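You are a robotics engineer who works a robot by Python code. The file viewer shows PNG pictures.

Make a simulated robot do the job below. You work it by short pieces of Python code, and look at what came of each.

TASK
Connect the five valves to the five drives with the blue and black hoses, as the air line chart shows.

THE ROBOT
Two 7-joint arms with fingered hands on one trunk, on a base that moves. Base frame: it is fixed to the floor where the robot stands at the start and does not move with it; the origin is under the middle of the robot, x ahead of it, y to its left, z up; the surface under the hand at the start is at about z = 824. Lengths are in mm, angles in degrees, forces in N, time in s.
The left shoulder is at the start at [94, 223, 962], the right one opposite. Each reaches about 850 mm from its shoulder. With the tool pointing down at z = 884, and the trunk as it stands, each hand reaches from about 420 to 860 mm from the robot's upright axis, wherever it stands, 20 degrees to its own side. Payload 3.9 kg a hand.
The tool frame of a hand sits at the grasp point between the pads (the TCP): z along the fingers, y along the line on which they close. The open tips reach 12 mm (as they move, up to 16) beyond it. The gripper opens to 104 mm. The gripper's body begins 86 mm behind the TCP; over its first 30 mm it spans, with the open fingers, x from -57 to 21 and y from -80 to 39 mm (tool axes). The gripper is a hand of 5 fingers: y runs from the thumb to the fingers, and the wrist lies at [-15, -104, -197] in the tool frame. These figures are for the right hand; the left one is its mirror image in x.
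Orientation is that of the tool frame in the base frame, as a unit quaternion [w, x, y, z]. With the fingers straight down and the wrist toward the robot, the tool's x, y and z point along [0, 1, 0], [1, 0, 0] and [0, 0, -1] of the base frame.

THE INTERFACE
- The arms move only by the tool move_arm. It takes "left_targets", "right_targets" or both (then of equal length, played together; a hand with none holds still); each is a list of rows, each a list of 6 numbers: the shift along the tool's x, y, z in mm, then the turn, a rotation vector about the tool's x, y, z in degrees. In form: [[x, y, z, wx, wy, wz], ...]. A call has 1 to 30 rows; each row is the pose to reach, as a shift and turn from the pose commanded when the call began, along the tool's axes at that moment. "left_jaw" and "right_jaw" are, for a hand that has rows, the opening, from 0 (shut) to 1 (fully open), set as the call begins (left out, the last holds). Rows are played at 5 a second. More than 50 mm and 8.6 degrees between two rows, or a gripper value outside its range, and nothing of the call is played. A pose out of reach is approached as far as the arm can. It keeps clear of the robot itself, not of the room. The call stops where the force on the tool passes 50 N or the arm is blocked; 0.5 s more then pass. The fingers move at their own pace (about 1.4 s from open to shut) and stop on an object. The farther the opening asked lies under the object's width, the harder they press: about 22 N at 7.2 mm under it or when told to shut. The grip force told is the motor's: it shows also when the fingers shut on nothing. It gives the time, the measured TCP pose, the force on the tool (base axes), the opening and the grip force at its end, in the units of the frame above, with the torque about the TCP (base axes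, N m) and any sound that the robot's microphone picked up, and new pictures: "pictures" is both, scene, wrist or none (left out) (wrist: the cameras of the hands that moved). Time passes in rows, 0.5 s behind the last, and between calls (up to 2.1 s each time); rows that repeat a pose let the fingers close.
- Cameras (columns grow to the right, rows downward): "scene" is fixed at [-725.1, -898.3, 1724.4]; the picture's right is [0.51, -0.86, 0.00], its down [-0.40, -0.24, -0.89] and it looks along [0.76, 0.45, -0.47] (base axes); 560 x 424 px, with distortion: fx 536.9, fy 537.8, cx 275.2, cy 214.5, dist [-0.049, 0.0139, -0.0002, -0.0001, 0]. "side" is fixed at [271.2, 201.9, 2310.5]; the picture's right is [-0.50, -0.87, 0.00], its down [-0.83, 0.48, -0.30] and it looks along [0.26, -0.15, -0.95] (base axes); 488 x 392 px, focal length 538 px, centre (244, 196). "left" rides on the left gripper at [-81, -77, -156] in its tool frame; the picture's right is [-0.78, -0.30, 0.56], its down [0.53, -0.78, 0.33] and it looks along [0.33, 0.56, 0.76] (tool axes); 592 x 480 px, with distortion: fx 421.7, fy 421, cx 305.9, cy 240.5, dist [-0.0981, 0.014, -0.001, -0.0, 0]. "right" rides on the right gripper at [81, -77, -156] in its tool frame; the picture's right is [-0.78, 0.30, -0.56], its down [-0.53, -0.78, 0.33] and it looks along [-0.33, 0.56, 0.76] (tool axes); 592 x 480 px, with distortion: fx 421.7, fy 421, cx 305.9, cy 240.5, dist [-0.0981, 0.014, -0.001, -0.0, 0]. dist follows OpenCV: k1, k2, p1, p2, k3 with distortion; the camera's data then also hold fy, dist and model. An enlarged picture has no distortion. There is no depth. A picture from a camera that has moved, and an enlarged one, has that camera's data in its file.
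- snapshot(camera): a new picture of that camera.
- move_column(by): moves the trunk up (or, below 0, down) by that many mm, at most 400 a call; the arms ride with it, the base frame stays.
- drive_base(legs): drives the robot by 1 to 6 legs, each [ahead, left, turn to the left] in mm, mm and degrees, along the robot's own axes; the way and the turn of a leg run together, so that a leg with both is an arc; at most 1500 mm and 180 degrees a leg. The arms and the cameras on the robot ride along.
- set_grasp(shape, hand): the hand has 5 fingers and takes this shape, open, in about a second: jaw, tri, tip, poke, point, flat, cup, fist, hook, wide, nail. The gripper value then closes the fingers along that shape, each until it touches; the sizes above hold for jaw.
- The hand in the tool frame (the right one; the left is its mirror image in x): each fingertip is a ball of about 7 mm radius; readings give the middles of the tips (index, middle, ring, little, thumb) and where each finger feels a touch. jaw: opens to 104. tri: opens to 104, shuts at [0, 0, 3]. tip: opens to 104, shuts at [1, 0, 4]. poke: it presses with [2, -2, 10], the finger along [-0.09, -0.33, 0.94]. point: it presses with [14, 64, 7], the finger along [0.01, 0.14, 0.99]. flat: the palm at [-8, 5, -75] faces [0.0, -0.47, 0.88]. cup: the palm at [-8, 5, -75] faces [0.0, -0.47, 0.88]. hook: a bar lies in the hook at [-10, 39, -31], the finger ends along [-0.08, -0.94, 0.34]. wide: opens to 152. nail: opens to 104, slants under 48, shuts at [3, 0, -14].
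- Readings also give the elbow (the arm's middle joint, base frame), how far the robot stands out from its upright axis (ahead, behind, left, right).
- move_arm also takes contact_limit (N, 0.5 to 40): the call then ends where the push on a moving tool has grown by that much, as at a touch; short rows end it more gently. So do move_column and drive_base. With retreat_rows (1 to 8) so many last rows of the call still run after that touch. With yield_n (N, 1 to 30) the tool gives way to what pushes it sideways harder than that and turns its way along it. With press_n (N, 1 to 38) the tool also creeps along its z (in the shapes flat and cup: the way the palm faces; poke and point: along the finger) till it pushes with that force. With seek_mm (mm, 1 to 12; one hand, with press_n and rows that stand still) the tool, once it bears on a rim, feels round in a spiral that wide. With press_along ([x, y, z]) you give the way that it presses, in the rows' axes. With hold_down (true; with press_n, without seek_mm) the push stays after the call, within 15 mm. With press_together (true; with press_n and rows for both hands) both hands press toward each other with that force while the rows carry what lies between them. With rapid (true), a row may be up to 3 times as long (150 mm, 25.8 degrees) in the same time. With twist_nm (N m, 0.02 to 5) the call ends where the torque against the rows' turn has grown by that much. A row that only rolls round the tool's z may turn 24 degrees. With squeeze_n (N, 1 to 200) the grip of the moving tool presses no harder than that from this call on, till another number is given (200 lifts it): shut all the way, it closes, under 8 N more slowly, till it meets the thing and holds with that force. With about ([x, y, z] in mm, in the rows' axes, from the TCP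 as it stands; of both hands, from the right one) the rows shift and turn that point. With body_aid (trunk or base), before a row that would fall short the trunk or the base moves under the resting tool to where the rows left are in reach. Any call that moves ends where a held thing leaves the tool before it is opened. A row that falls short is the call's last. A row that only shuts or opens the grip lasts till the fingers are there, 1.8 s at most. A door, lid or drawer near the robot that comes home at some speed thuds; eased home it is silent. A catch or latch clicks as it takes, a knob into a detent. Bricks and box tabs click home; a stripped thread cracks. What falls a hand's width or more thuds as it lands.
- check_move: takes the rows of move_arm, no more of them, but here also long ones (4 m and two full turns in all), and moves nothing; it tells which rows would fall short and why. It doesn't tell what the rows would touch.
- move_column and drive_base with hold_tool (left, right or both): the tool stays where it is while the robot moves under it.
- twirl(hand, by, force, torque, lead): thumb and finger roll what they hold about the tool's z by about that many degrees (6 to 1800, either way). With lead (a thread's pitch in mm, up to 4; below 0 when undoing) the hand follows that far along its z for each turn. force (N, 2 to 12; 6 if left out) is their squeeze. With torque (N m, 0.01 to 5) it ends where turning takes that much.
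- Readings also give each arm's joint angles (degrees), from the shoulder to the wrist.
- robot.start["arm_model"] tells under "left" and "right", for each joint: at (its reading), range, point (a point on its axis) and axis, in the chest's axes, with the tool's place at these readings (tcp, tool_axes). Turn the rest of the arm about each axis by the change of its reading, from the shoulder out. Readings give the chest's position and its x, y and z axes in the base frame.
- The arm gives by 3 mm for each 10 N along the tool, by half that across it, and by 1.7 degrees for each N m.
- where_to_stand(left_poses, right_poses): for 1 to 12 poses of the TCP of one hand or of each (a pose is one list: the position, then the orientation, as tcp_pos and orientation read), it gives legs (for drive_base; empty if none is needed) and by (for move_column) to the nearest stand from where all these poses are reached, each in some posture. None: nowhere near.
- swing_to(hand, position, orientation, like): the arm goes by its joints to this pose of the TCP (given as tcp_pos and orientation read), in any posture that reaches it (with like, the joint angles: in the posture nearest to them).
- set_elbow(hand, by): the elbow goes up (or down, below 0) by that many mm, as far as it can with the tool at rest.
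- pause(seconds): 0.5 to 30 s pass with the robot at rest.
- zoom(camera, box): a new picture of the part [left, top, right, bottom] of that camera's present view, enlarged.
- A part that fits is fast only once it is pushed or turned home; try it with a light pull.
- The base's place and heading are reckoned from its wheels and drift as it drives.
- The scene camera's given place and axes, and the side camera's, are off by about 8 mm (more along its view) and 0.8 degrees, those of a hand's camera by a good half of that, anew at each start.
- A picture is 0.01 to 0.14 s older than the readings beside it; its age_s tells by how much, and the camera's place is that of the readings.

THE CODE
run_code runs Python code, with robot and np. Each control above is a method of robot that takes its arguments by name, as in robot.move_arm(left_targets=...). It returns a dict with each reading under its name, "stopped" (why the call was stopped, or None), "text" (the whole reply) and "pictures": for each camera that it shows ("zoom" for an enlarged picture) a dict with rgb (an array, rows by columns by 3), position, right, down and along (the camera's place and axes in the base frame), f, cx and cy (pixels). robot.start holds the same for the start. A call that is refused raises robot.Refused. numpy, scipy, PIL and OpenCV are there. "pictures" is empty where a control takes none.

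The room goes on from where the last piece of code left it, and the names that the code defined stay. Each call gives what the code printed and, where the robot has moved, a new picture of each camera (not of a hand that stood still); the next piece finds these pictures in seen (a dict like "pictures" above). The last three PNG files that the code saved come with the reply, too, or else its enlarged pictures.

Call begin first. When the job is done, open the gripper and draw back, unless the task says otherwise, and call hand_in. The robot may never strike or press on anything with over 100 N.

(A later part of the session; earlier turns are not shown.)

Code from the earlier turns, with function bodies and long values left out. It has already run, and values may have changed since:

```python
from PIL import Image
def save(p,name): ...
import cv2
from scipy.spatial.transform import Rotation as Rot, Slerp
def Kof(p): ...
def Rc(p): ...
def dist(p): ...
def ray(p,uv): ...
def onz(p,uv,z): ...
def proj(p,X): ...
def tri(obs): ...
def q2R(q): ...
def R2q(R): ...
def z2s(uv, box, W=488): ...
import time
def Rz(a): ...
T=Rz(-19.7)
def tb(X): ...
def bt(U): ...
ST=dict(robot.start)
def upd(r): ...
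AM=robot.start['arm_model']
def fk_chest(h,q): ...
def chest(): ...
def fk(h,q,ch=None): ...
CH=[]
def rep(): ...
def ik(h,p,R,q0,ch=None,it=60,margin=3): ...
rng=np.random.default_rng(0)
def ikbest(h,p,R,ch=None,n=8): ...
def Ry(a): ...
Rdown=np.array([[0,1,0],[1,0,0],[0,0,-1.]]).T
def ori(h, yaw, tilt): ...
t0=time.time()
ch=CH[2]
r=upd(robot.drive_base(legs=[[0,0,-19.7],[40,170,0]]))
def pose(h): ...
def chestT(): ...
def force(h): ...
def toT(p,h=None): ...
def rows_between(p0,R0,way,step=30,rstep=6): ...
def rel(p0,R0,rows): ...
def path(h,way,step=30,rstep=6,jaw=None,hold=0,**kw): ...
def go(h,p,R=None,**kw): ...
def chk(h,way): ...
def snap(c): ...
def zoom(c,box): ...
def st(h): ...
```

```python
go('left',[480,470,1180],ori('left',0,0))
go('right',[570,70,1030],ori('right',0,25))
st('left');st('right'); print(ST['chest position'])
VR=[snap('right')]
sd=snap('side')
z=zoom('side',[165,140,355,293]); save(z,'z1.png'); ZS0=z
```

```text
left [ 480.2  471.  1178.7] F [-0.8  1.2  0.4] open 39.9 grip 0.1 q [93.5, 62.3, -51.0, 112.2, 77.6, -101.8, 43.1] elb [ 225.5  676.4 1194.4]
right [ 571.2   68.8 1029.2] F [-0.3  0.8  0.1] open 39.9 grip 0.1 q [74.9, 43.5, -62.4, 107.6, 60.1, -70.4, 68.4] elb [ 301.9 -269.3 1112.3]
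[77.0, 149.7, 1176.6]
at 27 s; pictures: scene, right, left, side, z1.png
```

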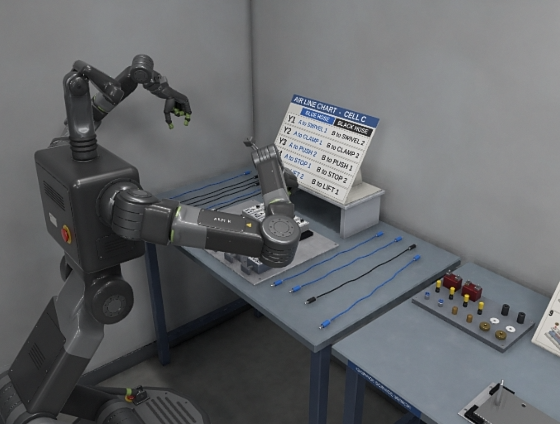

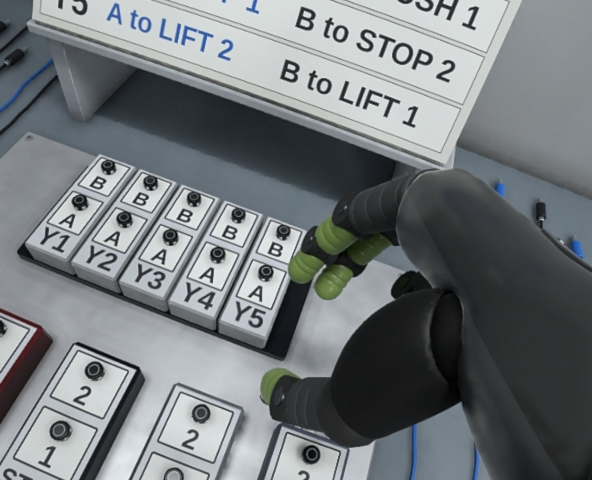

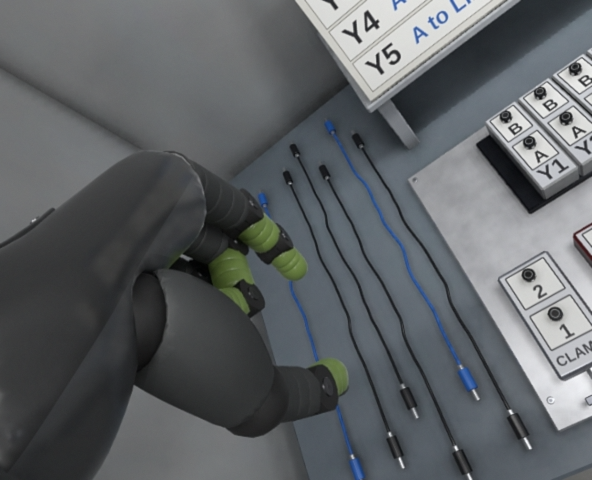

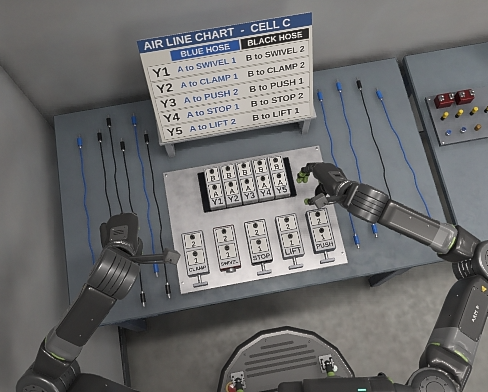

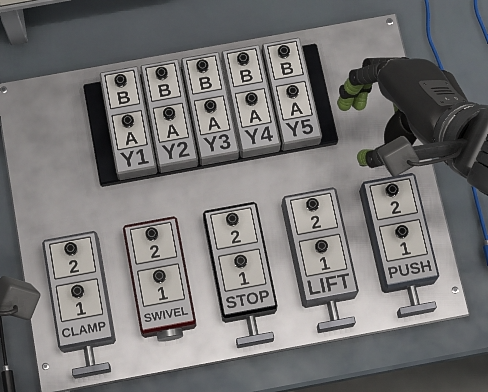

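```python
r=upd(robot.set_elbow(hand='left',by=-100)); st('left')
names=['Y1A','Y2A','Y3A','Y4A','Y5A','Y1B','Y2B','Y3B','Y4B','Y5B','CLAMP1','SWIVEL1','STOP1','LIFT1','PUSH1','CLAMP2','SWIVEL2','STOP2','LIFT2','PUSH2']
zs=[(128,118),(169,111),(211,105),(251,98),(292,90),(121,79),(162,72),(202,65),(243,58),(284,51),(78,290),(159,275),(241,261),(321,245),(402,230),(70,247),(152,233),(232,218),(313,203),(392,188)]
ZS=dict(zip(names,zs))
P0={n:onz(ZS0,ZS[n],880) for n in names}
rv={'Y1A':(79,202),'Y2A':(124,219),'Y3A':(170,236),'Y4A':(218,254),'Y5A':(265,272),'Y1B':(108,166),'Y2B':(150,182),'Y3B':(193,198),'Y4B':(238,215),'Y5B':(283,231),'STOP1':(60,431),'STOP2':(94,370),'LIFT2':(201,413),'PUSH2':(311,454)}
for n in names: print(n,P0[n],onz(VR[0],rv[n],880) if n in rv else '')
def rect(p,C,half=20,s=6,ex=np.array([0,-1.,0]),ey=np.array([-1.,0,0]),half2=None):
    half2=half2 or half
    g=np.arange(-half*s,half*s+1)/s; g2=np.arange(-half2*s,half2*s+1)/s
    X=np.array(C)+g[None,:,None]*ex+g2[:,None,None]*ey
    Xc=(X.reshape(-1,3)-p['position'])@Rc(p); x=Xc[:,0]/Xc[:,2];y=Xc[:,1]/Xc[:,2]
    k=dist(p);r2=x*x+y*y;f=1+k[0]*r2+k[1]*r2*r2+k[4]*r2**3
    xd=x*f+2*k[2]*x*y+k[3]*(r2+2*x*x);yd=y*f+k[2]*(r2+2*y*y)+2*k[3]*x*y
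    K=Kof(p);mx=(K[0,0]*xd+K[0,2]).reshape(X.shape[:2]).astype(np.float32);my=(K[1,1]*yd+K[1,2]).reshape(X.shape[:2]).astype(np.float32)
    return cv2.remap(p['rgb'],mx,my,cv2.INTER_CUBIC)
z=zoom('right',[150,330,300,450]); save(z,'z1.png')
im=np.hstack([rect(z,onz(VR[0],rv['LIFT2'],880),15,10),rect(VR[0],onz(VR[0],rv['LIFT2'],880),15,10)]); Image.fromarray(im).save('z2.png')
```

```text
left [ 480.7  470.  1179.1] F [-0.2 -0.4  0.6] open 39.9 grip 0.1 q [78.2, 52.4, -28.3, 112.4, 68.0, -114.9, 38.9] elb [ 264.5  641.7 1145. ]
Y1A [675.9 275.9 880. ] [665.2 285.  880. ]
Y2A [675.8 230.3 880. ] [665.7 239.6 880. ]
Y3A [674.4 183.8 880. ] [666.5 194.9 880. ]
Y4A [674.6 139.1 880. ] [666.8 149.1 880. ]
Y5A [675.6  92.9 880. ] [666.7 104.9 880. ]
Y1B [722.1 276.1 880. ] [713.1 285.2 880. ]
Y2B [722.1 230.1 880. ] [712.9 240.  880. ]
Y3B [722.3 185.1 880. ] [713.  195.4 880. ]
Y4B [722.3 138.9 880. ] [713.  149.5 880. ]
Y5B [722.3  92.5 880. ] [713.9 104.7 880. ]
CLAMP1 [497.  358.8 880. ] 
SWIVEL1 [497.5 272.2 880. ] 
STOP1 [496.8 184.2 880. ] [494.2 191.  880. ]
LIFT1 [498.6  97.3 880. ] 
PUSH1 [499.2   9.  880. ] 
CLAMP2 [544.3 360.1 880. ] 
SWIVEL2 [543.8 271.8 880. ] 
STOP2 [544.7 184.9 880. ] [539.8 191.7 880. ]
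LIFT2 [545.4  96.3 880. ] [540.3 107.  880. ]
PUSH2 [546.5   9.2 880. ] [540.6  22.4 880. ]
at 28 s; pictures: scene, side, z1.png, z2.png
```

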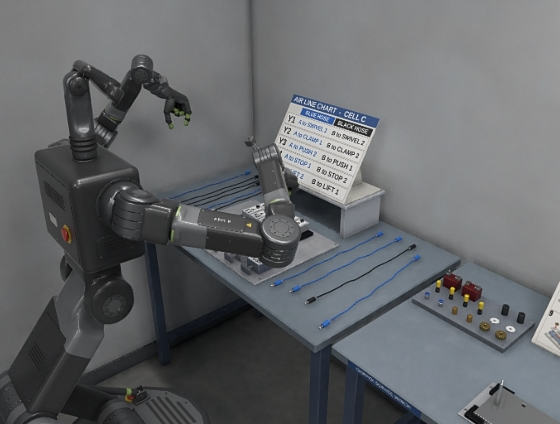

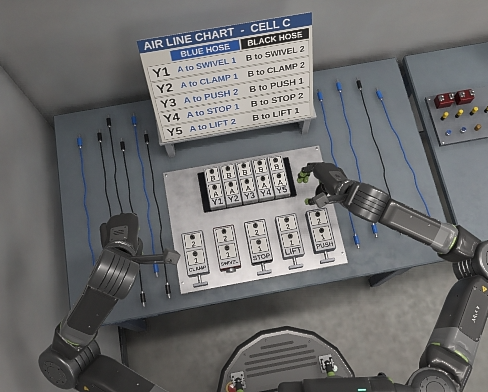

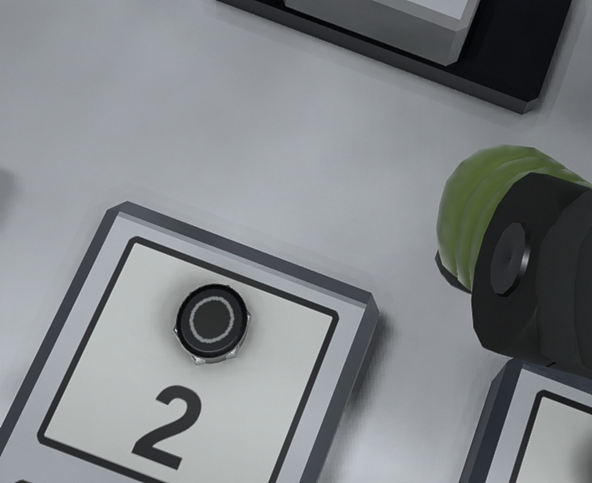

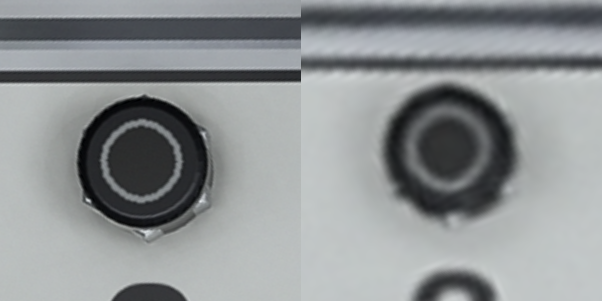

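```python
def ringT(s,sig=0.5,R=3.75):
    g=np.arange(-int(5.4*s),int(5.4*s)+1)/s; r=np.hypot(*np.meshgrid(g,g))
    return np.exp(-(r-R)**2/2/sig**2).astype(np.float32),(r<=5.4).astype(np.float32)
def findring(p,C,search=6,s=6):
    half=search+7
    im=rect(p,C,half,s).astype(np.float32).mean(2)
    t,m=ringT(s)
    res=cv2.matchTemplate(im,t,cv2.TM_CCOEFF_NORMED,mask=m); res=np.nan_to_num(res,nan=-1,posinf=-1,neginf=-1)
    mean=cv2.matchTemplate(im,m/m.sum(),cv2.TM_CCORR); res[mean>115]=-1
    i,j=np.unravel_index(res.argmax(),res.shape); sc=res[i,j]
    if not(0<i<res.shape[0]-1 and 0<j<res.shape[1]-1): return None,None,0
    di=.5*(res[i-1,j]-res[i+1,j])/(res[i-1,j]-2*sc+res[i+1,j]); dj=.5*(res[i,j-1]-res[i,j+1])/(res[i,j-1]-2*sc+res[i,j+1])
    o=(t.shape[0]-1)/2
    X=np.array(C)+((j+dj+o)/s-half)*np.array([0,-1.,0])+((i+di+o)/s-half)*np.array([-1.,0,0])
    return X,proj(p,X)[0],float(sc)
PG={}
for i in range(5):
    PG[names[i]]=np.array([666,285-45*i,880.]);PG[names[5+i]]=np.array([713,285-45*i,880.])
    PG[names[10+i]]=np.array([494,361-85*i,880.]);PG[names[15+i]]=np.array([540,361-85*i,880.])
def inview(p,X,m=14):
    Xc=(X-p['position'])@Rc(p)
    if Xc[2]<30 or np.hypot(Xc[0],Xc[1])/Xc[2]>1.1: return False
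    u,v=proj(p,X)[0];H,W=p['rgb'].shape[:2]; return m<u<W-m and m<v<H-m
def detect(p,G=None,search=9,thr=0.6):
    G=G or PG; out={}
    for n in G:
        if inview(p,G[n]):
            X,uv,sc=findring(p,G[n],search)
            if sc>thr: out[n]=(X,uv,sc)
    return out
for pp,yaw,tl in [([500,110,980],0,25),([470,230,1000],20,35),([600,170,970],10,20),([450,10,960],-15,35),([560,90,950],30,45),([520,100,1000],0,0)]:
    go('right',pp,ori('right',yaw,tl)); upd(robot.pause(seconds=0.5)); VR.append(snap('right'))
for v in VR:
    v['det']=detect(v); d=v['det']
    print(v['tool'][0],len(d),np.mean([d[n][0]-PG[n] for n in d],0),np.std([d[n][0]-PG[n] for n in d],0),round(np.mean([d[n][2] for n in d]),2))
st('right')
```

```text
off target right 3.9 0.3 [601.8 169.9 966.6]
off target right 3.4 0.1 [557.4  90.1 952.2]
off target right 3.9 0.3 [ 517.4   99.5 1002.9]
[ 571.2   68.8 1029.2] 14 [1.6 1.  0. ] [0.8 0.7 0. ] 0.91
[501.5 109.8 980.7] 14 [-0.5  1.7  0. ] [1.4 0.6 0. ] 0.85
[ 470.7  231.5 1001.3] 5 [-3.7  4.2  0. ] [1.3 0.7 0. ] 0.87
[601.6 170.1 967. ] 9 [1.3 2.4 0. ] [0.6 1.2 0. ] 0.89
[451.4   9.7 957.3] 14 [-3.2  1.   0. ] [1.9 0.9 0. ] 0.75
[559.2  90.9 951.4] 11 [ 0.8 -1.2  0. ] [0.5 1.4 0. ] 0.76
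[ 517.4   99.7 1002.8] 16 [-0.6  3.   0. ] [1.5 1.7 0. ] 0.89
right [ 517.4   99.7 1002.8] F [0.7 0.4 0.3] open 39.9 grip 0.1 q [89.5, 31.8, -82.3, 114.0, 53.9, -90.7, 79.7] elb [ 351.5 -212.  1163.3]
at 44 s; pictures: scene, right, side
```

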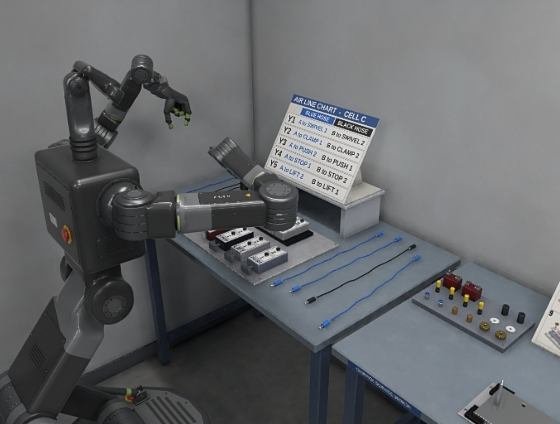

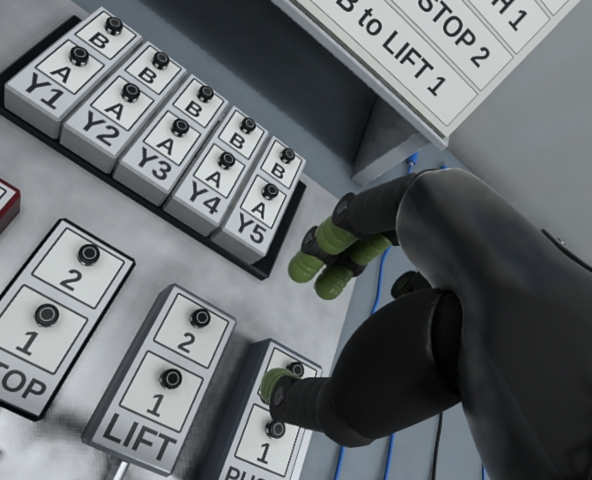

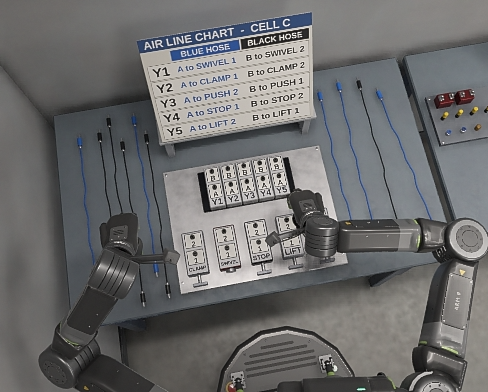

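```python
go('right',[480,-120,1100],ori('right',0,0))
VL=[]
for pp,yaw,tl in [([550,330,1030],0,25),([500,270,980],0,25),([470,160,1000],-20,35),([600,215,970],-10,20),([450,350,960],5,35),([560,290,950],-30,45),([520,280,1000],0,0)]:
    go('left',pp,ori('left',yaw,tl)); upd(robot.pause(seconds=0.5)); VL.append(snap('left')); 
    el=tb(ST['left_elbow']); print(el)
    if el[1]>660: upd(robot.set_elbow(hand='left',by=-80))
for v in VL:
    v['det']=detect(v); d=v['det']
    print(v['tool'][0],len(d),np.mean([d[n][0]-PG[n] for n in d],0),np.std([d[n][0]-PG[n] for n in d],0),round(np.mean([d[n][2] for n in d]),2))
from scipy.optimize import least_squares
def corr(p,c):
    q=dict(p); R=Rc(p); q['position']=p['position']+R@c[:3]; R2=R@Rot.from_rotvec(np.radians(c[3:6])).as_matrix()
    q['right'],q['down'],q['along']=R2.T; return q
def unpack(x):
    return x[:6],x[6:12],x[12:72].reshape(20,3),x[72:].reshape(-1,6)
V=VR+VL
def resid(x):
    cr,cl,P,dv=unpack(x); out=[]
    for k,v in enumerate(V):
        q=corr(corr(v,cr if v['cam']=='right' else cl),dv[k]); ns=list(v['det'])
        out.append(((proj(q,P[[names.index(n) for n in ns]])-np.array([v['det'][n][1] for n in ns]))/0.25).ravel())
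    out.append((dv/np.array([.6,.6,.6,.15,.15,.15])).ravel()); out.append(x[:12]/np.array([4,4,4,.6,.6,.6]*2))
    return np.concatenate(out)
x0=np.r_[np.zeros(12),np.array([PG[n] for n in names]).ravel(),np.zeros(6*len(V))]
sol=least_squares(resid,x0,loss='soft_l1'); cr,cl,P,dv=unpack(sol.x)
np.set_printoptions(precision=2)
print('cr',cr,'cl',cl,'rms',np.sqrt(np.mean(sol.fun**2)))
for n,p in zip(names,P):print(n,p)
print(dv)
np.set_printoptions(precision=1)
```

```text
off target left 3.8 0.5 [ 550.7  329.  1033.6]
[ 261.5  617.2 1060.5]
[ 258.1  603.5 1023.2]
[ 292.8  547.9 1010.4]
[ 325.   526.7 1039.2]
[ 134.   690.4 1063. ]
[268.6 554.2 983.8]
[ 320.2  536.5 1039.7]
[ 551.1  329.  1033.3] 10 [7.9 4.6 0. ] [2.5 2.9 0. ] 0.88
[497.9 269.8 978.2] 13 [5.9 5.1 0. ] [4.1 3.1 0. ] 0.89
[472.2 159.6 999.9] 4 [3.4 6.2 0. ] [0.4 0.8 0. ] 0.92
[600.3 214.8 968.4] 8 [7.3 2.8 0. ] [2.4 2.1 0. ] 0.91
[448.8 350.6 962.3] 2 [6.  7.7 0. ] [3.4 1.5 0. ] 0.71
[561.3 289.8 950.8] 4 [8.8 4.3 0. ] [1.8 3.7 0. ] 0.78
[520.2 279.8 999. ] 13 [5.9 2.4 0. ] [3.8 2.5 0. ] 0.91
cr [ 0.   -2.18 -0.13  0.21  0.18 -0.04] cl [ 2.08  1.88  4.36 -0.   -0.01  0.22] rms 0.263161600263691
Y1A [671.49 289.54 878.83]
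Y2A [671.76 243.66 878.73]
Y3A [671.85 197.67 878.91]
Y4A [672.04 151.72 878.95]
Y5A [672.28 105.76 878.96]
Y1B [719.45 289.79 878.8 ]
Y2B [719.64 243.85 878.8 ]
Y3B [719.84 197.92 878.83]
Y4B [719.89 151.93 879.08]
Y5B [720.14 105.99 878.94]
CLAMP1 [496.33 372.8  870.87]
SWIVEL1 [496.67 284.95 870.82]
STOP1 [496.99 196.93 871.08]
LIFT1 [497.32 109.01 871.14]
PUSH1 [497.64  21.22 871.29]
CLAMP2 [1311.88 1430.68 -850.58]
SWIVEL2 [543.7  285.11 870.79]
STOP2 [543.97 197.15 871.07]
LIFT2 [544.33 109.19 871.11]
PUSH2 [544.82  21.06 870.46]
[[-0.4   0.08 -0.31 -0.05 -0.06  0.03]
 [-0.06  0.31 -0.67 -0.01 -0.07  0.04]
 [ 0.16 -0.01 -0.15  0.03  0.04 -0.02]
 [-0.02  0.1   0.44  0.02 -0.03 -0.02]
 [ 0.18 -0.34 -0.05  0.04  0.04  0.07]
 [ 0.22  0.16  0.15 -0.01  0.03 -0.04]
 [-0.12 -0.4   0.57 -0.    0.06 -0.06]
 [ 0.36 -0.02  0.4  -0.02  0.06 -0.05]
 [-0.15 -0.04 -0.06 -0.   -0.09  0.01]
 [ 0.21 -0.04 -0.06 -0.    0.11  0.  ]
 [-0.09 -0.07 -0.08  0.04 -0.05 -0.02]
 [-0.03  0.12 -0.4  -0.02  0.03  0.04]
 [ 0.18  0.01 -0.    0.    0.08  0.05]
 [-0.5   0.08  0.31 -0.   -0.18 -0.03]]
at 64 s; pictures: scene, right, left, side
```

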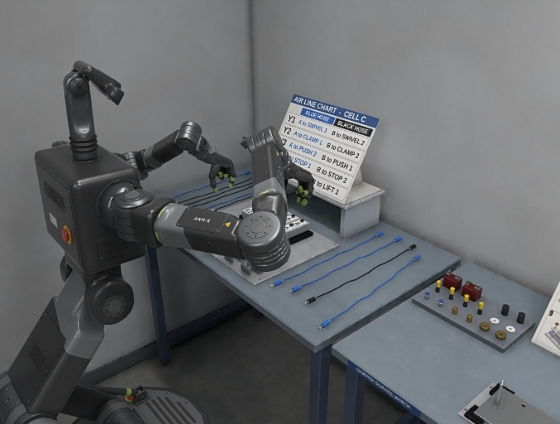

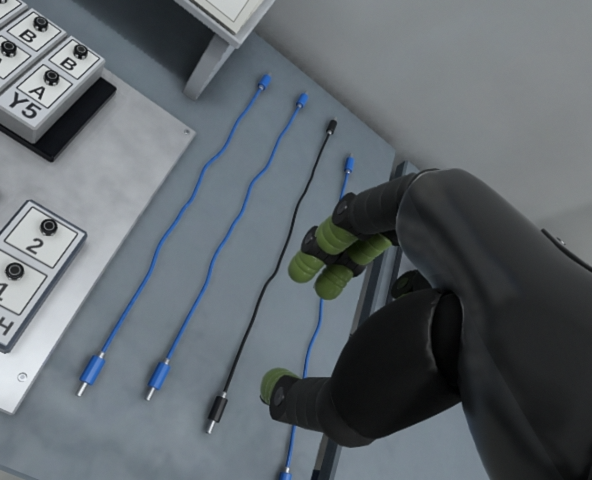

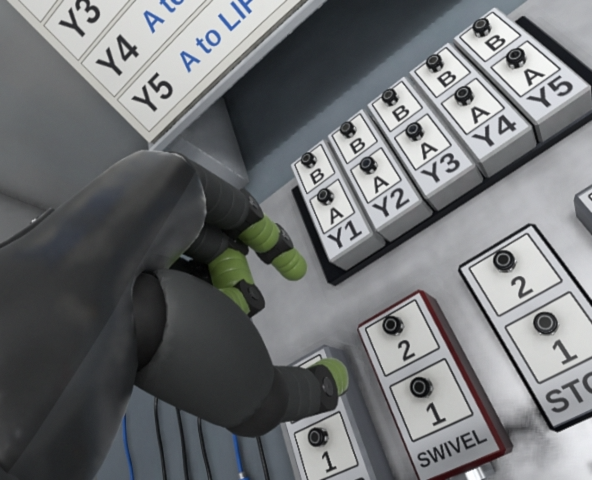

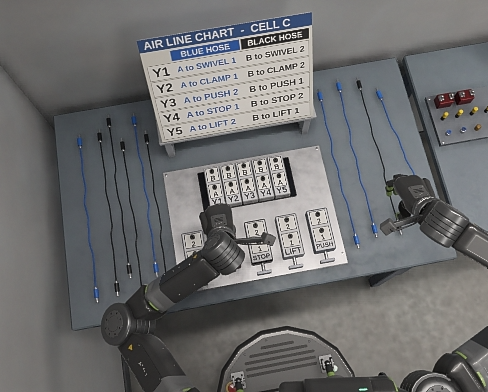

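```python
CC={'right':cr.copy(),'left':cl.copy()}
Pb=P.copy()
# ideal board model
loc={}
for i in range(5):
    loc[names[i]]=[0,92-46*i,879];loc[names[5+i]]=[48,92-46*i,879];loc[names[10+i]]=[-174.85,176-88*i,871];loc[names[15+i]]=[-127.85,176-88*i,871]
ok=[n for n in names if n not in('CLAMP2','PUSH2')]
f=lambda x:np.concatenate([(Rz(x[2])@np.array(loc[n])+[x[0],x[1],0]-Pb[names.index(n)]) for n in ok])
s=least_squares(f,[672,197,0]);print(s.x,np.abs(s.fun).max())
PORT={n:Rz(s.x[2])@np.array(loc[n])+[s.x[0],s.x[1],0] for n in names}
O=np.zeros(3)
def tbp(X): return (np.array(X,float)-O)@T
def pose(h): return tbp(ST[h+'_tcp_pos']), T.T@q2R(ST[h+'_orientation'])
def chestT():
    cp,cR=chest(); return tbp(cp),T.T@cR
def elb(h): return tbp(ST[h+'_elbow'])
FIX={}
def toT(p,c):
    q=dict(p); q['rgb']=np.asarray(p['rgb']).astype(np.uint8); q['cam']=c
    if c in FIX:
        q['position'],R=FIX[c]; q['right'],q['down'],q['along']=R.T; return q
    q['position']=tbp(p['position'])
    for k in('right','down','along'): q[k]=tb(p[k])
    if c in CC: q=corr(q,CC[c]); q['tool']=pose(c)
    return q
def snap(c): return toT(robot.snapshot(camera=c)['pictures'][c],c)
def zoom(c,box): return toT(robot.zoom(camera=c,box=[float(b) for b in box])['pictures']['zoom'],c)
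def st(h):
    p,R=pose(h); print(h,p,'F',force(h),'open',ST[h+'_opening'],'grip',ST[h+'_grip_force'],'q',ST[h+'_joint angles'],'elb',elb(h))
def register(views,apply=True,search=9):
    global T,O
    A=[];B=[]
    for v in views:
        d=detect(v,PORT,search,0.7)
        for n in d: A.append(d[n][0]);B.append(PORT[n])
    A=np.array(A);B=np.array(B);c=np.array([600,197,0.])
    f=lambda x:((A-c)@Rz(x[2]).T+c+[x[0],x[1],0]-B)[:,:2].ravel()
    s=least_squares(f,[0,0,0],loss='soft_l1',f_scale=.5);x=s.x
    print('register',len(A),np.round(x,2).tolist(),'rms',round(float(np.sqrt(np.mean(s.fun**2))),2))
    if apply:
        # new = Rz(old-c)+c+d
        Tn=T@Rz(x[2]).T; O=O+T@c-Tn@(c+[x[0],x[1],0]); T=Tn
go('left',[520,330,1050],ori('left',0,10))
r=upd(robot.drive_base(legs=[[0,-50,0]])); print(r['stopped'])
go('right',[540,40,1040],ori('right',0,15))
upd(robot.pause(seconds=0.5))
a,b=snap('left'),snap('right')
register([a],False);register([b],False);register([a,b]);a,b=snap('left'),snap('right');register([a,b],False)
st('left');st('right');print(chestT()[0])
```

```text
[671.8 197.7   0.2] 0.2898851945519709
None
off target right 4.5 0.4 [ 538.4   44.2 1039.2]
register 14 [0.44, -0.2, -0.13] rms 0.1
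register 14 [0.44, -0.56, -0.06] rms 0.23
register 28 [0.45, -0.35, -0.11] rms 0.21
register 29 [0.01, 0.01, -0.0] rms 0.22
left [ 520.4  281.  1048.9] F [-0.6 -0.  -0.1] open 39.9 grip 0.0 q [61.1, 38.3, -36.1, 118.1, 51.2, -101.5, 54.3] elb [ 296.1  535.4 1053.4]
right [ 539.    44.1 1038.9] F [0.1 0.5 0.1] open 39.9 grip 0.1 q [88.2, 39.4, -75.2, 112.3, 60.2, -78.8, 77.6] elb [ 330.1 -299.2 1160.3]
[  24.2  119.5 1175.1]
at 69 s; pictures: scene, right, left, side
```

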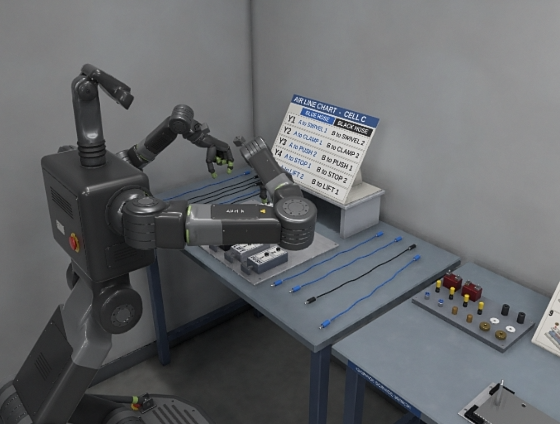

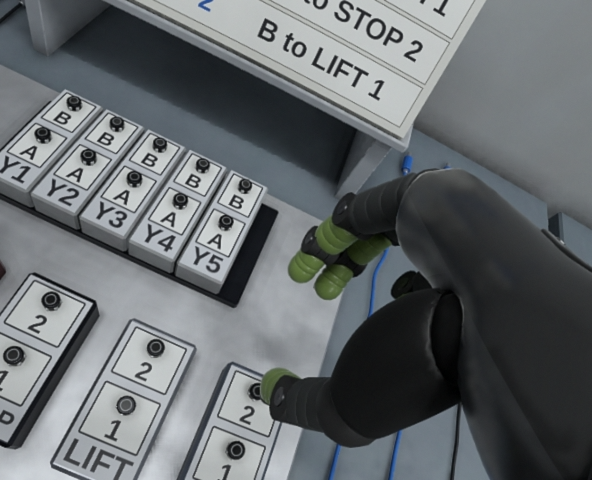

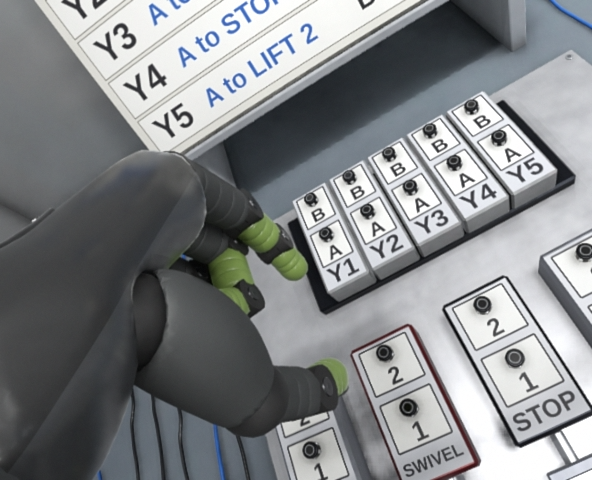

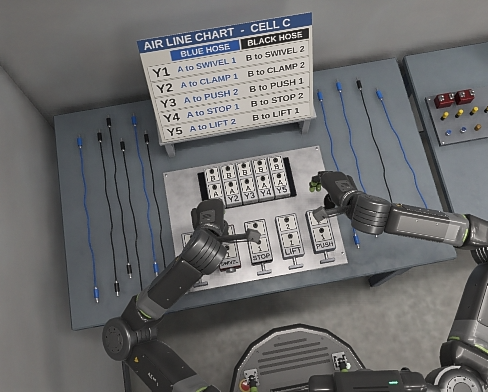

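```python
go('left',[520,430,1100],ori('left',0,10))
upd(robot.set_grasp(shape='tip',hand='right'))
go('right',[440,-130,930],ori('right',60,0),jaw=0.3)
upd(robot.pause(seconds=0.5))
def boxaround(p,X,half):
    u,v=proj(p,X)[0];H,W=p['rgb'].shape[:2];hv=half*H/W
    u=np.clip(u,half,W-half);v=np.clip(v,hv,H-hv)
    return [u-half,v-hv,u+half,v+hv]
sd=snap('side');sc=snap('scene');obs={'side':[],'scene':[]}
off=np.array([4,-12,0.])
for C in ([690,197,879],[520,310,871],[520,100,871]):
    z=zoom('side',boxaround(sd,np.array(C)+off,45))
    G={n:onz(z,proj(ZS0,onz(ZS0,ZS[n],880))[0] if 0 else proj(z,onz(ZS0,ZS[n],PORT[n][2]))[0],PORT[n][2]) for n in names}
    d=detect(z,G,5,0.6); print(len(d),{n:round(d[n][2],2) for n in d})
    obs['side']+=[(z,PORT[n],d[n][1]) for n in d]
z=zoom('scene',[175,190,305,288]);save(z,'z1.png');ZC=z
print({n:proj(z,PORT[n])[0].round().tolist() for n in names})
a=snap('right')
z=zoom('right',boxaround(a,[430,-80,830],110));save(z,'z2.png');ZP=z
st('right')
```

```text
10 {'Y1A': 0.9, 'Y2A': 0.89, 'Y3A': 0.9, 'Y4A': 0.9, 'Y5A': 0.89, 'Y1B': 0.9, 'Y2B': 0.89, 'Y3B': 0.9, 'Y4B': 0.9, 'Y5B': 0.9}
5 {'CLAMP1': 0.86, 'SWIVEL1': 0.86, 'CLAMP2': 0.88, 'SWIVEL2': 0.88, 'STOP2': 0.88}
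6 {'STOP1': 0.85, 'LIFT1': 0.87, 'PUSH1': 0.86, 'STOP2': 0.88, 'LIFT2': 0.88, 'PUSH2': 0.88}
{'Y1A': [342.0, 34.0], 'Y2A': [377.0, 53.0], 'Y3A': [413.0, 72.0], 'Y4A': [449.0, 92.0], 'Y5A': [488.0, 113.0], 'Y1B': [387.0, 18.0], 'Y2B': [422.0, 37.0], 'Y3B': [458.0, 55.0], 'Y4B': [495.0, 75.0], 'Y5B': [533.0, 95.0], 'CLAMP1': [112.0, 69.0], 'SWIVEL1': [173.0, 107.0], 'STOP1': [238.0, 148.0], 'LIFT1': [307.0, 192.0], 'PUSH1': [382.0, 239.0], 'CLAMP2': [159.0, 52.0], 'SWIVEL2': [221.0, 90.0], 'STOP2': [286.0, 129.0], 'LIFT2': [357.0, 172.0], 'PUSH2': [432.0, 217.0]}
right [ 441.7 -129.7  929.5] F [-0.1 -0.3 -0.4] open 27.2 grip 0.1 q [74.0, 74.9, -78.1, 117.1, 96.7, -52.0, -23.1] elb [ 162.9 -415.7 1144.2]
at 76 s; pictures: scene, right, left, side, z1.png, z2.png
```

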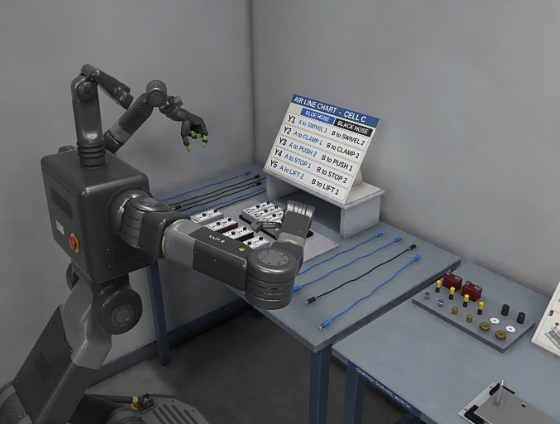

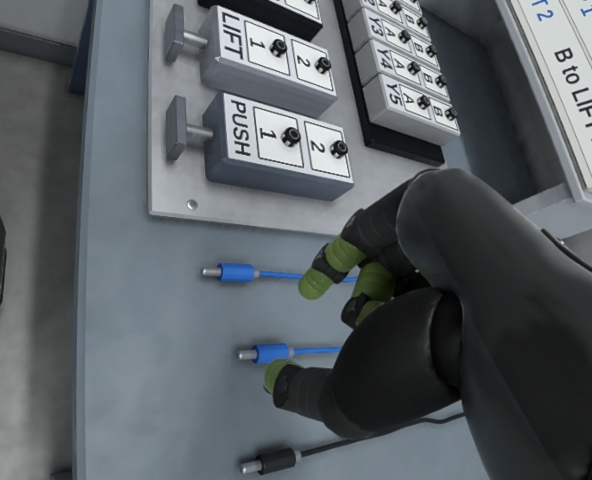

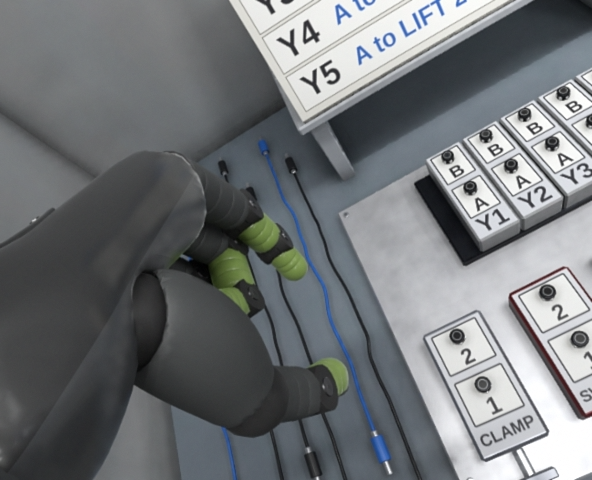

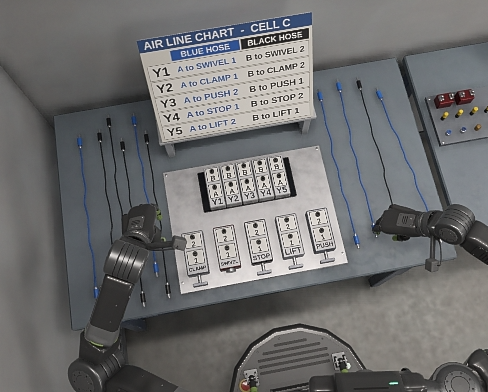

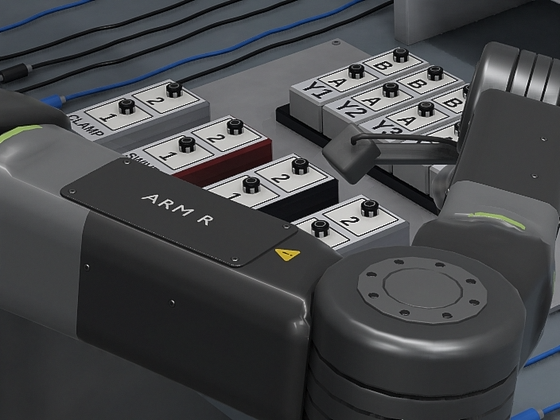

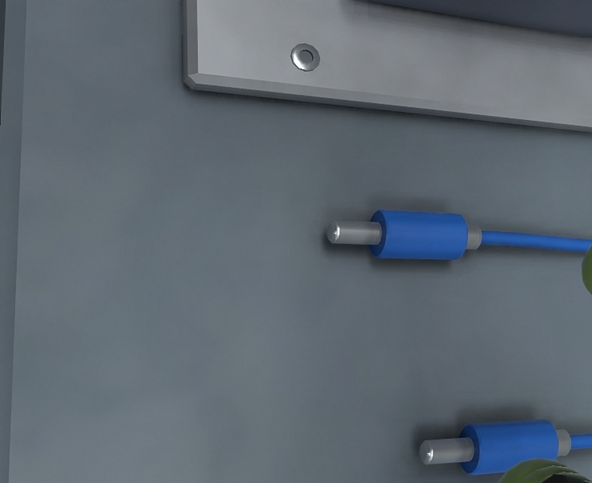

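```python
G={n:onz(ZC,proj(ZC,PORT[n])[0]+[14.5,33.5],PORT[n][2]) for n in names}
d=detect(ZC,G,4,0.5);print({n:(d[n][1].round(1).tolist(),round(d[n][2],2)) for n in d})
obs['scene']=[(ZC,PORT[n],d[n][1]) for n in d]
for c in('side','scene'):
    f=lambda x:np.r_[np.concatenate([(proj(corr(z,x),X)[0]-uv)/.4 for z,X,uv in obs[c]]),x/[6,6,10,.6,.6,.6]]
    s=least_squares(f,np.zeros(6),loss='soft_l1');print(c,s.x,np.sqrt(np.mean(s.fun**2)))
    q=corr(obs[c][0][0],s.x);FIX[c]=(q['position'],Rc(q))
from PIL import ImageDraw
def grid(im,C,half,s,half2=None,stepmm=10):
    half2=half2 or half
    I=Image.fromarray(im);D=ImageDraw.Draw(I)
    for v in np.arange(np.ceil((C[1]-half)/stepmm)*stepmm,C[1]+half,stepmm):
        x=(C[1]-v+half)*s;D.line([(x,0),(x,6)],fill='yellow');D.text((x-8,7),str(int(v)),fill='yellow')
    for u in np.arange(np.ceil((C[0]-half2)/stepmm)*stepmm,C[0]+half2,stepmm):
        y=(C[0]-u+half2)*s;D.line([(0,y),(6,y)],fill='yellow');D.text((8,y-5),str(int(u)),fill='yellow')
    return np.array(I)
C=onz(ZP,(410,235),830.5);print(C)
sd=snap('side');z=zoom('side',boxaround(sd,C,42))
Image.fromarray(np.hstack([grid(rect(p,C,20,10,half2=30),C,20,10,30) for p in(ZP,z)])).save('z1.png')
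```

```text
{'Y1A': ([355.9, 66.5], 0.53), 'Y2A': ([390.2, 85.2], 0.55), 'Y3A': ([425.6, 104.3], 0.54), 'Y1B': ([400.5, 50.4], 0.59), 'Y2B': ([434.8, 68.5], 0.64), 'CLAMP1': ([126.2, 102.0], 0.53), 'SWIVEL1': ([186.4, 139.8], 0.66), 'STOP1': ([250.8, 180.0], 0.68), 'LIFT1': ([319.7, 223.5], 0.87), 'CLAMP2': ([173.7, 85.4], 0.62), 'SWIVEL2': ([234.6, 122.0], 0.75), 'STOP2': ([299.7, 161.3], 0.78), 'LIFT2': ([369.2, 203.2], 0.8)}
side [-0.5 -0.8  2.3 -0.2 -0.5  0. ] 0.1648609172222876
scene [ 9.   1.6 -5.4  0.8 -0.6  0.2] 0.4561856824450007
[458.8 -78.4 830.5]
at 76 s; pictures: z1.png
```

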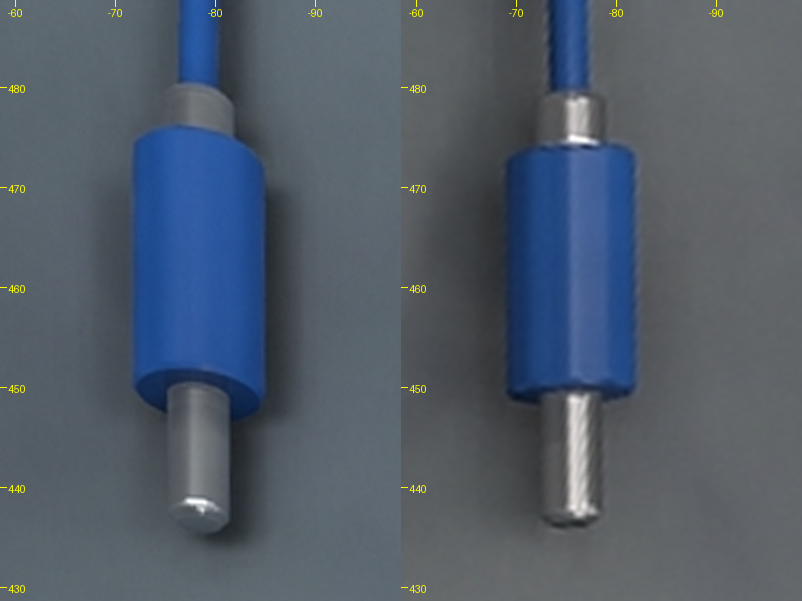

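```python
def fine(h,p,R=None,tol=0.8,n=3,**kw):
    R=pose(h)[1] if R is None else R
    for i in range(n):
        p0,R0=pose(h)
        if np.linalg.norm(p0-p)<tol and np.degrees(np.linalg.norm(Rot.from_matrix(R0.T@R).as_rotvec()))<0.7: break
        r=upd(robot.move_arm(**{h+'_targets':rel(p0,R0,[(np.array(p,float),R)]*2)},**kw))
        if r['stopped']: print('STOPPED',r['stopped']);break
    return pose(h)[0]-p
go('right',[400,-85,860],ori('right',90,0),jaw=0.3)
a=snap('right');z=zoom('right',boxaround(a,[455,-78,830],100));ZP2=z
print(*tri([(ZP,proj(ZP,[436,-78.4,830.5])[0])]*1+[(z,proj(z,[436,-78.4,830.5])[0])]))
Image.fromarray(np.hstack([grid(rect(p,C,20,10,half2=30),C,20,10,30) for p in(ZP,z)])).save('z1.png')
r=go('right',[400,-85,820],step=3,contact_limit=3);st('right');print(ST['right_fingertips']);print(r['text'][:600])
go('right',[400,-85,870]);st('right')
```

```text
[436.  -78.4 830.5] [0.0, 0.0]
STOPPED stopped in row 12 (right hand): the force on the tool changed by as much as was asked; the commanded pose now lies on the row's line, as far along as the tool got
right [398.7 -85.8 832.5] F [-0.7  0.4 -0.5] open 31.1 grip 0.1 q [64.6, 65.4, -83.5, 111.5, 103.2, -52.1, -56.3] elb [ 199.7 -392.4 1102.6]
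[[-0.2, 22.1, 3.0], [-8.6, -3.6, -46.9], [-25.0, -7.0, -55.2], [-36.3, -7.6, -60.2], [-0.1, -23.9, 3.0]]
time: 81.0
left_tcp_pos: [633.6, 229.0, 1102.7]
left_orientation: [0.052, 0.813, 0.575, -0.07]
left_force: [0.3, 1.2, 0.9]
left_ft_torque: [0.01, 0.0, -0.02]
left_opening: 39.9
left_grip_force: 0.0
left_shape: tip
left_fingertips: [[0.0, 28.4, 4.0], [8.9, -4.4, -47.5], [24.6, -7.0, -56.2], [36.6, -8.8, -61.9], [-0.7, -28.5, 2.8]]
left_joint angles: [59.8, 55.2, -21.4, 109.7, 66.7, -98.5, 36.4]
left_elbow: [425.0, 489.2, 1088.3]
right_tcp_pos: [346.5, -215.2, 832.5]
right_orientation: [0.001, 0.17, 0.985, 0.001]
right_force: [-0.5, 0.6, -0.5]
right_ft_torque: [0.04, 0.01, -0.03]
right_opening: 
right [401.7 -85.6 870. ] F [-0.4  0.6 -0.7] open 31.1 grip 0.1 q [67.8, 66.6, -80.8, 113.8, 104.9, -56.2, -53.4] elb [ 200.6 -398.7 1117.8]
at 82 s; pictures: scene, right, side, z1.png
```

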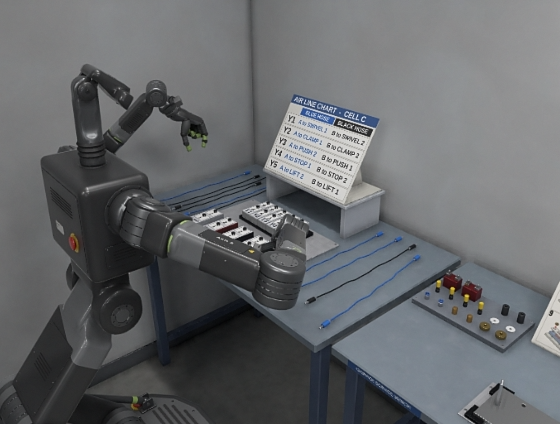

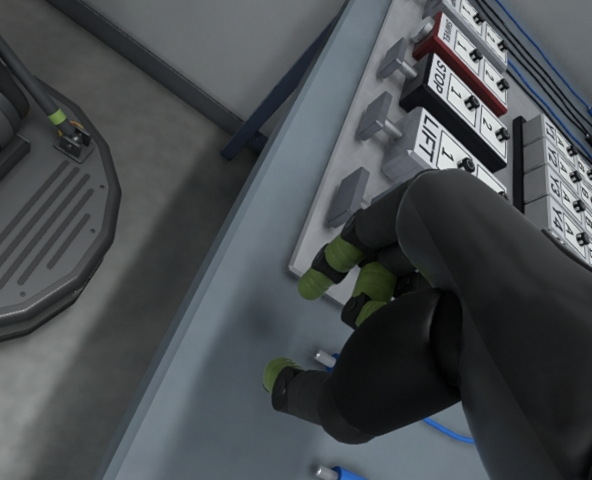

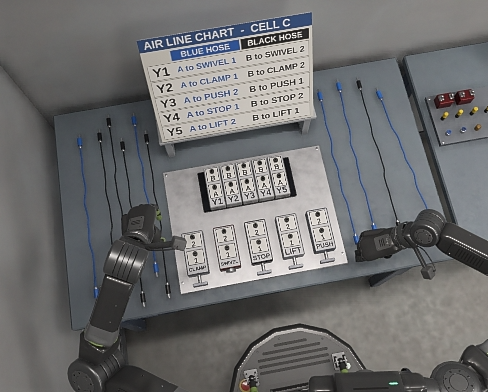

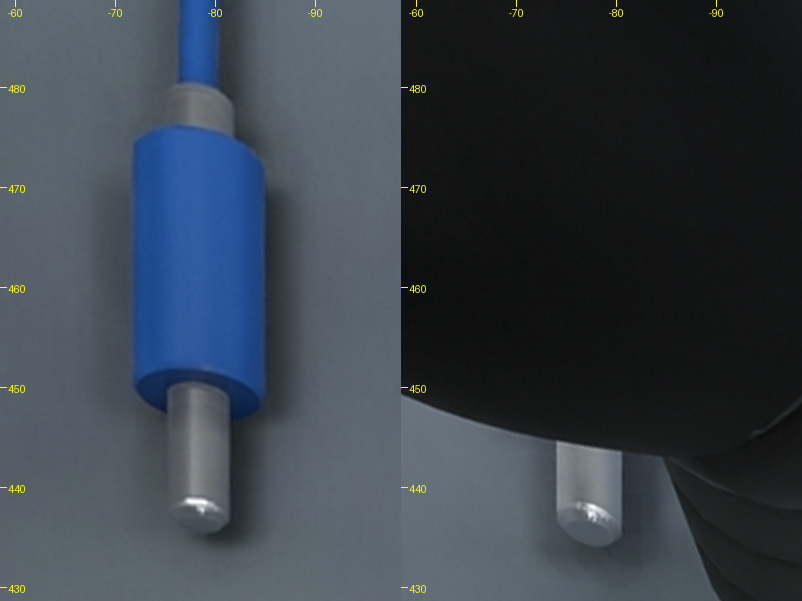

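```python
R=ori('right',90,0)
go('right',[461,-77.3,865],R,jaw=0.28); fine('right',np.array([461,-77.3,850]),R)
go('right',[461,-77.3,834.8],R,step=4,contact_limit=4); print(fine('right',np.array([461,-77.3,834.8]),R))
def grip(h,jaw,n=3,**kw):
    r=upd(robot.move_arm(**{h+'_targets':[[0]*6]*n,h+'_jaw':jaw},**kw)); return r
r=grip('right',0,squeeze_n=15); st('right'); print(r['text'][r['text'].find('right_opening'):][:500])
go('right',[480,-85,940],R,step=15); st('right'); print(ST['right_fingertips'])
def zat(c,X,half,name=None):
    p=snap(c); z=zoom(c,boxaround(p,X,half))
    if name: save(z,name)
    return z
z=zat('right',pose('right')[0],80,'z1.png'); z=zat('scene',[600,-85,880],90,'z2.png')
```

```text
[-0.3  0.5 -0.4]
right [460.5 -76.7 834.8] F [ 0.   0.2 -0.2] open 3.2 grip 14.7 q [66.7, 56.4, -81.1, 98.0, 106.6, -57.4, -60.2] elb [ 242.7 -364.7 1092.3]
right_opening: 3.2
right_grip_force: 14.7
right_shape: tip
right_fingertips: [[3.2, 8.3, 4.1], [-9.7, -2.9, -55.3], [-25.0, -6.7, -63.3], [-36.1, -6.6, -67.7], [-0.1, -9.9, 3.1]]
right_touch: [[2.5, 4.2, 5.8], -, -, -, [-0.1, -5.2, 5.8]]
right_joint angles: [66.7, 56.4, -81.1, 98.0, 106.6, -57.4, -60.2]
right_elbow: [106.0, -425.7, 1092.3]
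right joints allow a turn about the tool's z of: [190.0, -140.0]
trunk travel left (down, up): [-290.0, 101.0]
robot x, y, heading: [75.6, 95.1, -19.6]
stands
right [479.8 -84.5 938.2] F [ 0.2 -0.5  0.1] open 3.1 grip 14.6 q [77.4, 57.7, -76.7, 99.1, 111.7, -68.3, -54.9] elb [ 248.3 -373.1 1127.4]
[[3.2, 8.3, 4.1], [-9.3, -3.1, -58.9], [-24.6, -4.1, -66.5], [-37.5, -5.4, -69.6], [0.4, -9.5, 3.0]]
at 91 s; pictures: scene, right, side, z1.png, z2.png
```

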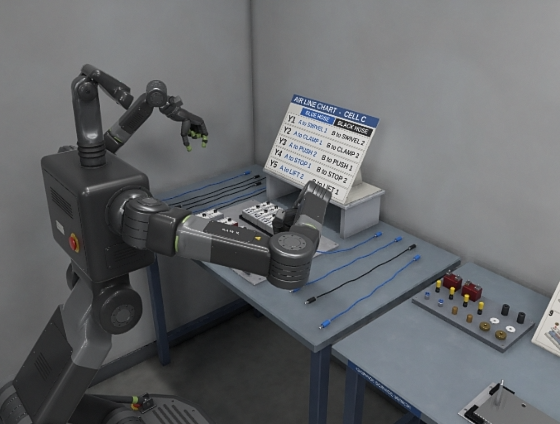

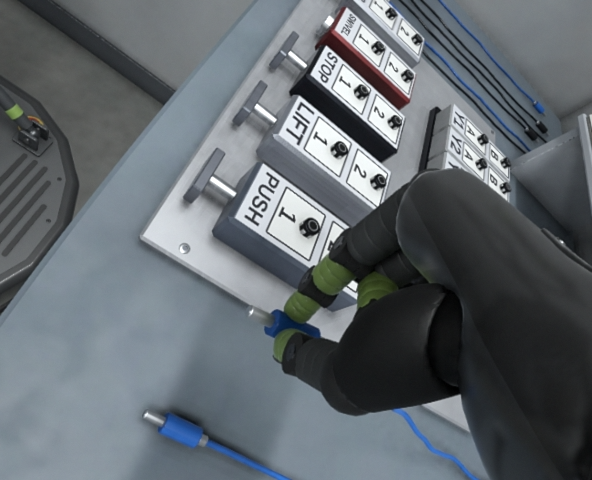

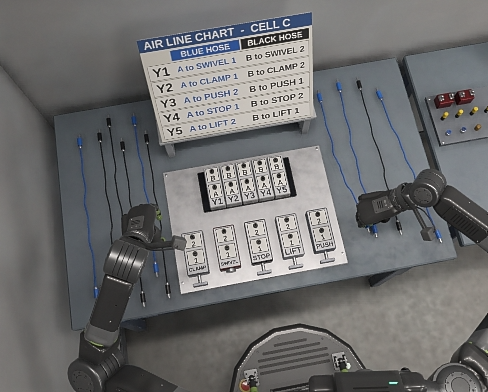

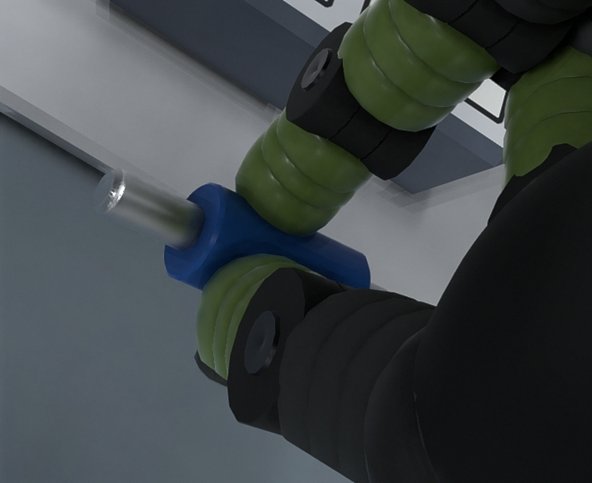

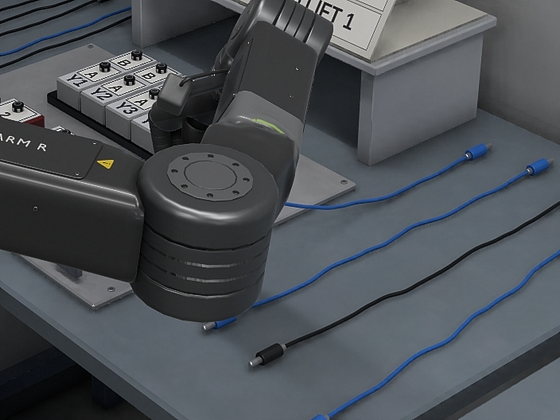

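```python
way=[(np.array([560,-80,1100.]),ori('right',45,30)),(np.array([600,-80,1250.]),ori('right',10,70)),(np.array([560,-60,1400.]),ori('right',0,90))]
print(chk('right',way))
path('right',way[:1],step=20,rstep=5); z=zat('scene',[700,-80,960],110,'z1.png')
path('right',way[1:],step=15,rstep=5); upd(robot.pause(seconds=1.5)); st('right');print(ST['right_fingertips'],ST['right_touch'])
z=zat('scene',[560,-60,1140],130,'z2.png');z=zat('right',pose('right')[0],80,'z3.png')
```

```text
every row is in reach
right fingertips at the last pose, as now bent (base frame): [[517.0, -244.0, 1404.0], [485.0, -300.0, 1392.0], [482.0, -306.0, 1376.0], [480.0, -310.0, 1364.0], [500.0, -239.0, 1402.0]]
off target right 3.3 0.7 [ 559.1  -63.  1398.8]
right [ 560.4  -63.  1398. ] F [-0.4 -0.5  0.6] open 2.8 grip 15.1 q [103.8, 61.2, -68.1, 90.7, 132.9, -37.3, 60.1] elb [ 230.8 -382.5 1222.4]
[[1.4, 7.6, 4.3], [-9.3, -3.1, -58.9], [-24.6, -4.1, -66.5], [-37.5, -5.4, -69.6], [-0.9, -10.3, 2.8]] [[1.3, 4.0, 5.7], None, None, None, [0.4, -4.7, 4.5]]
at 102 s; pictures: scene, right, side, z1.png, z2.png, z3.png
```

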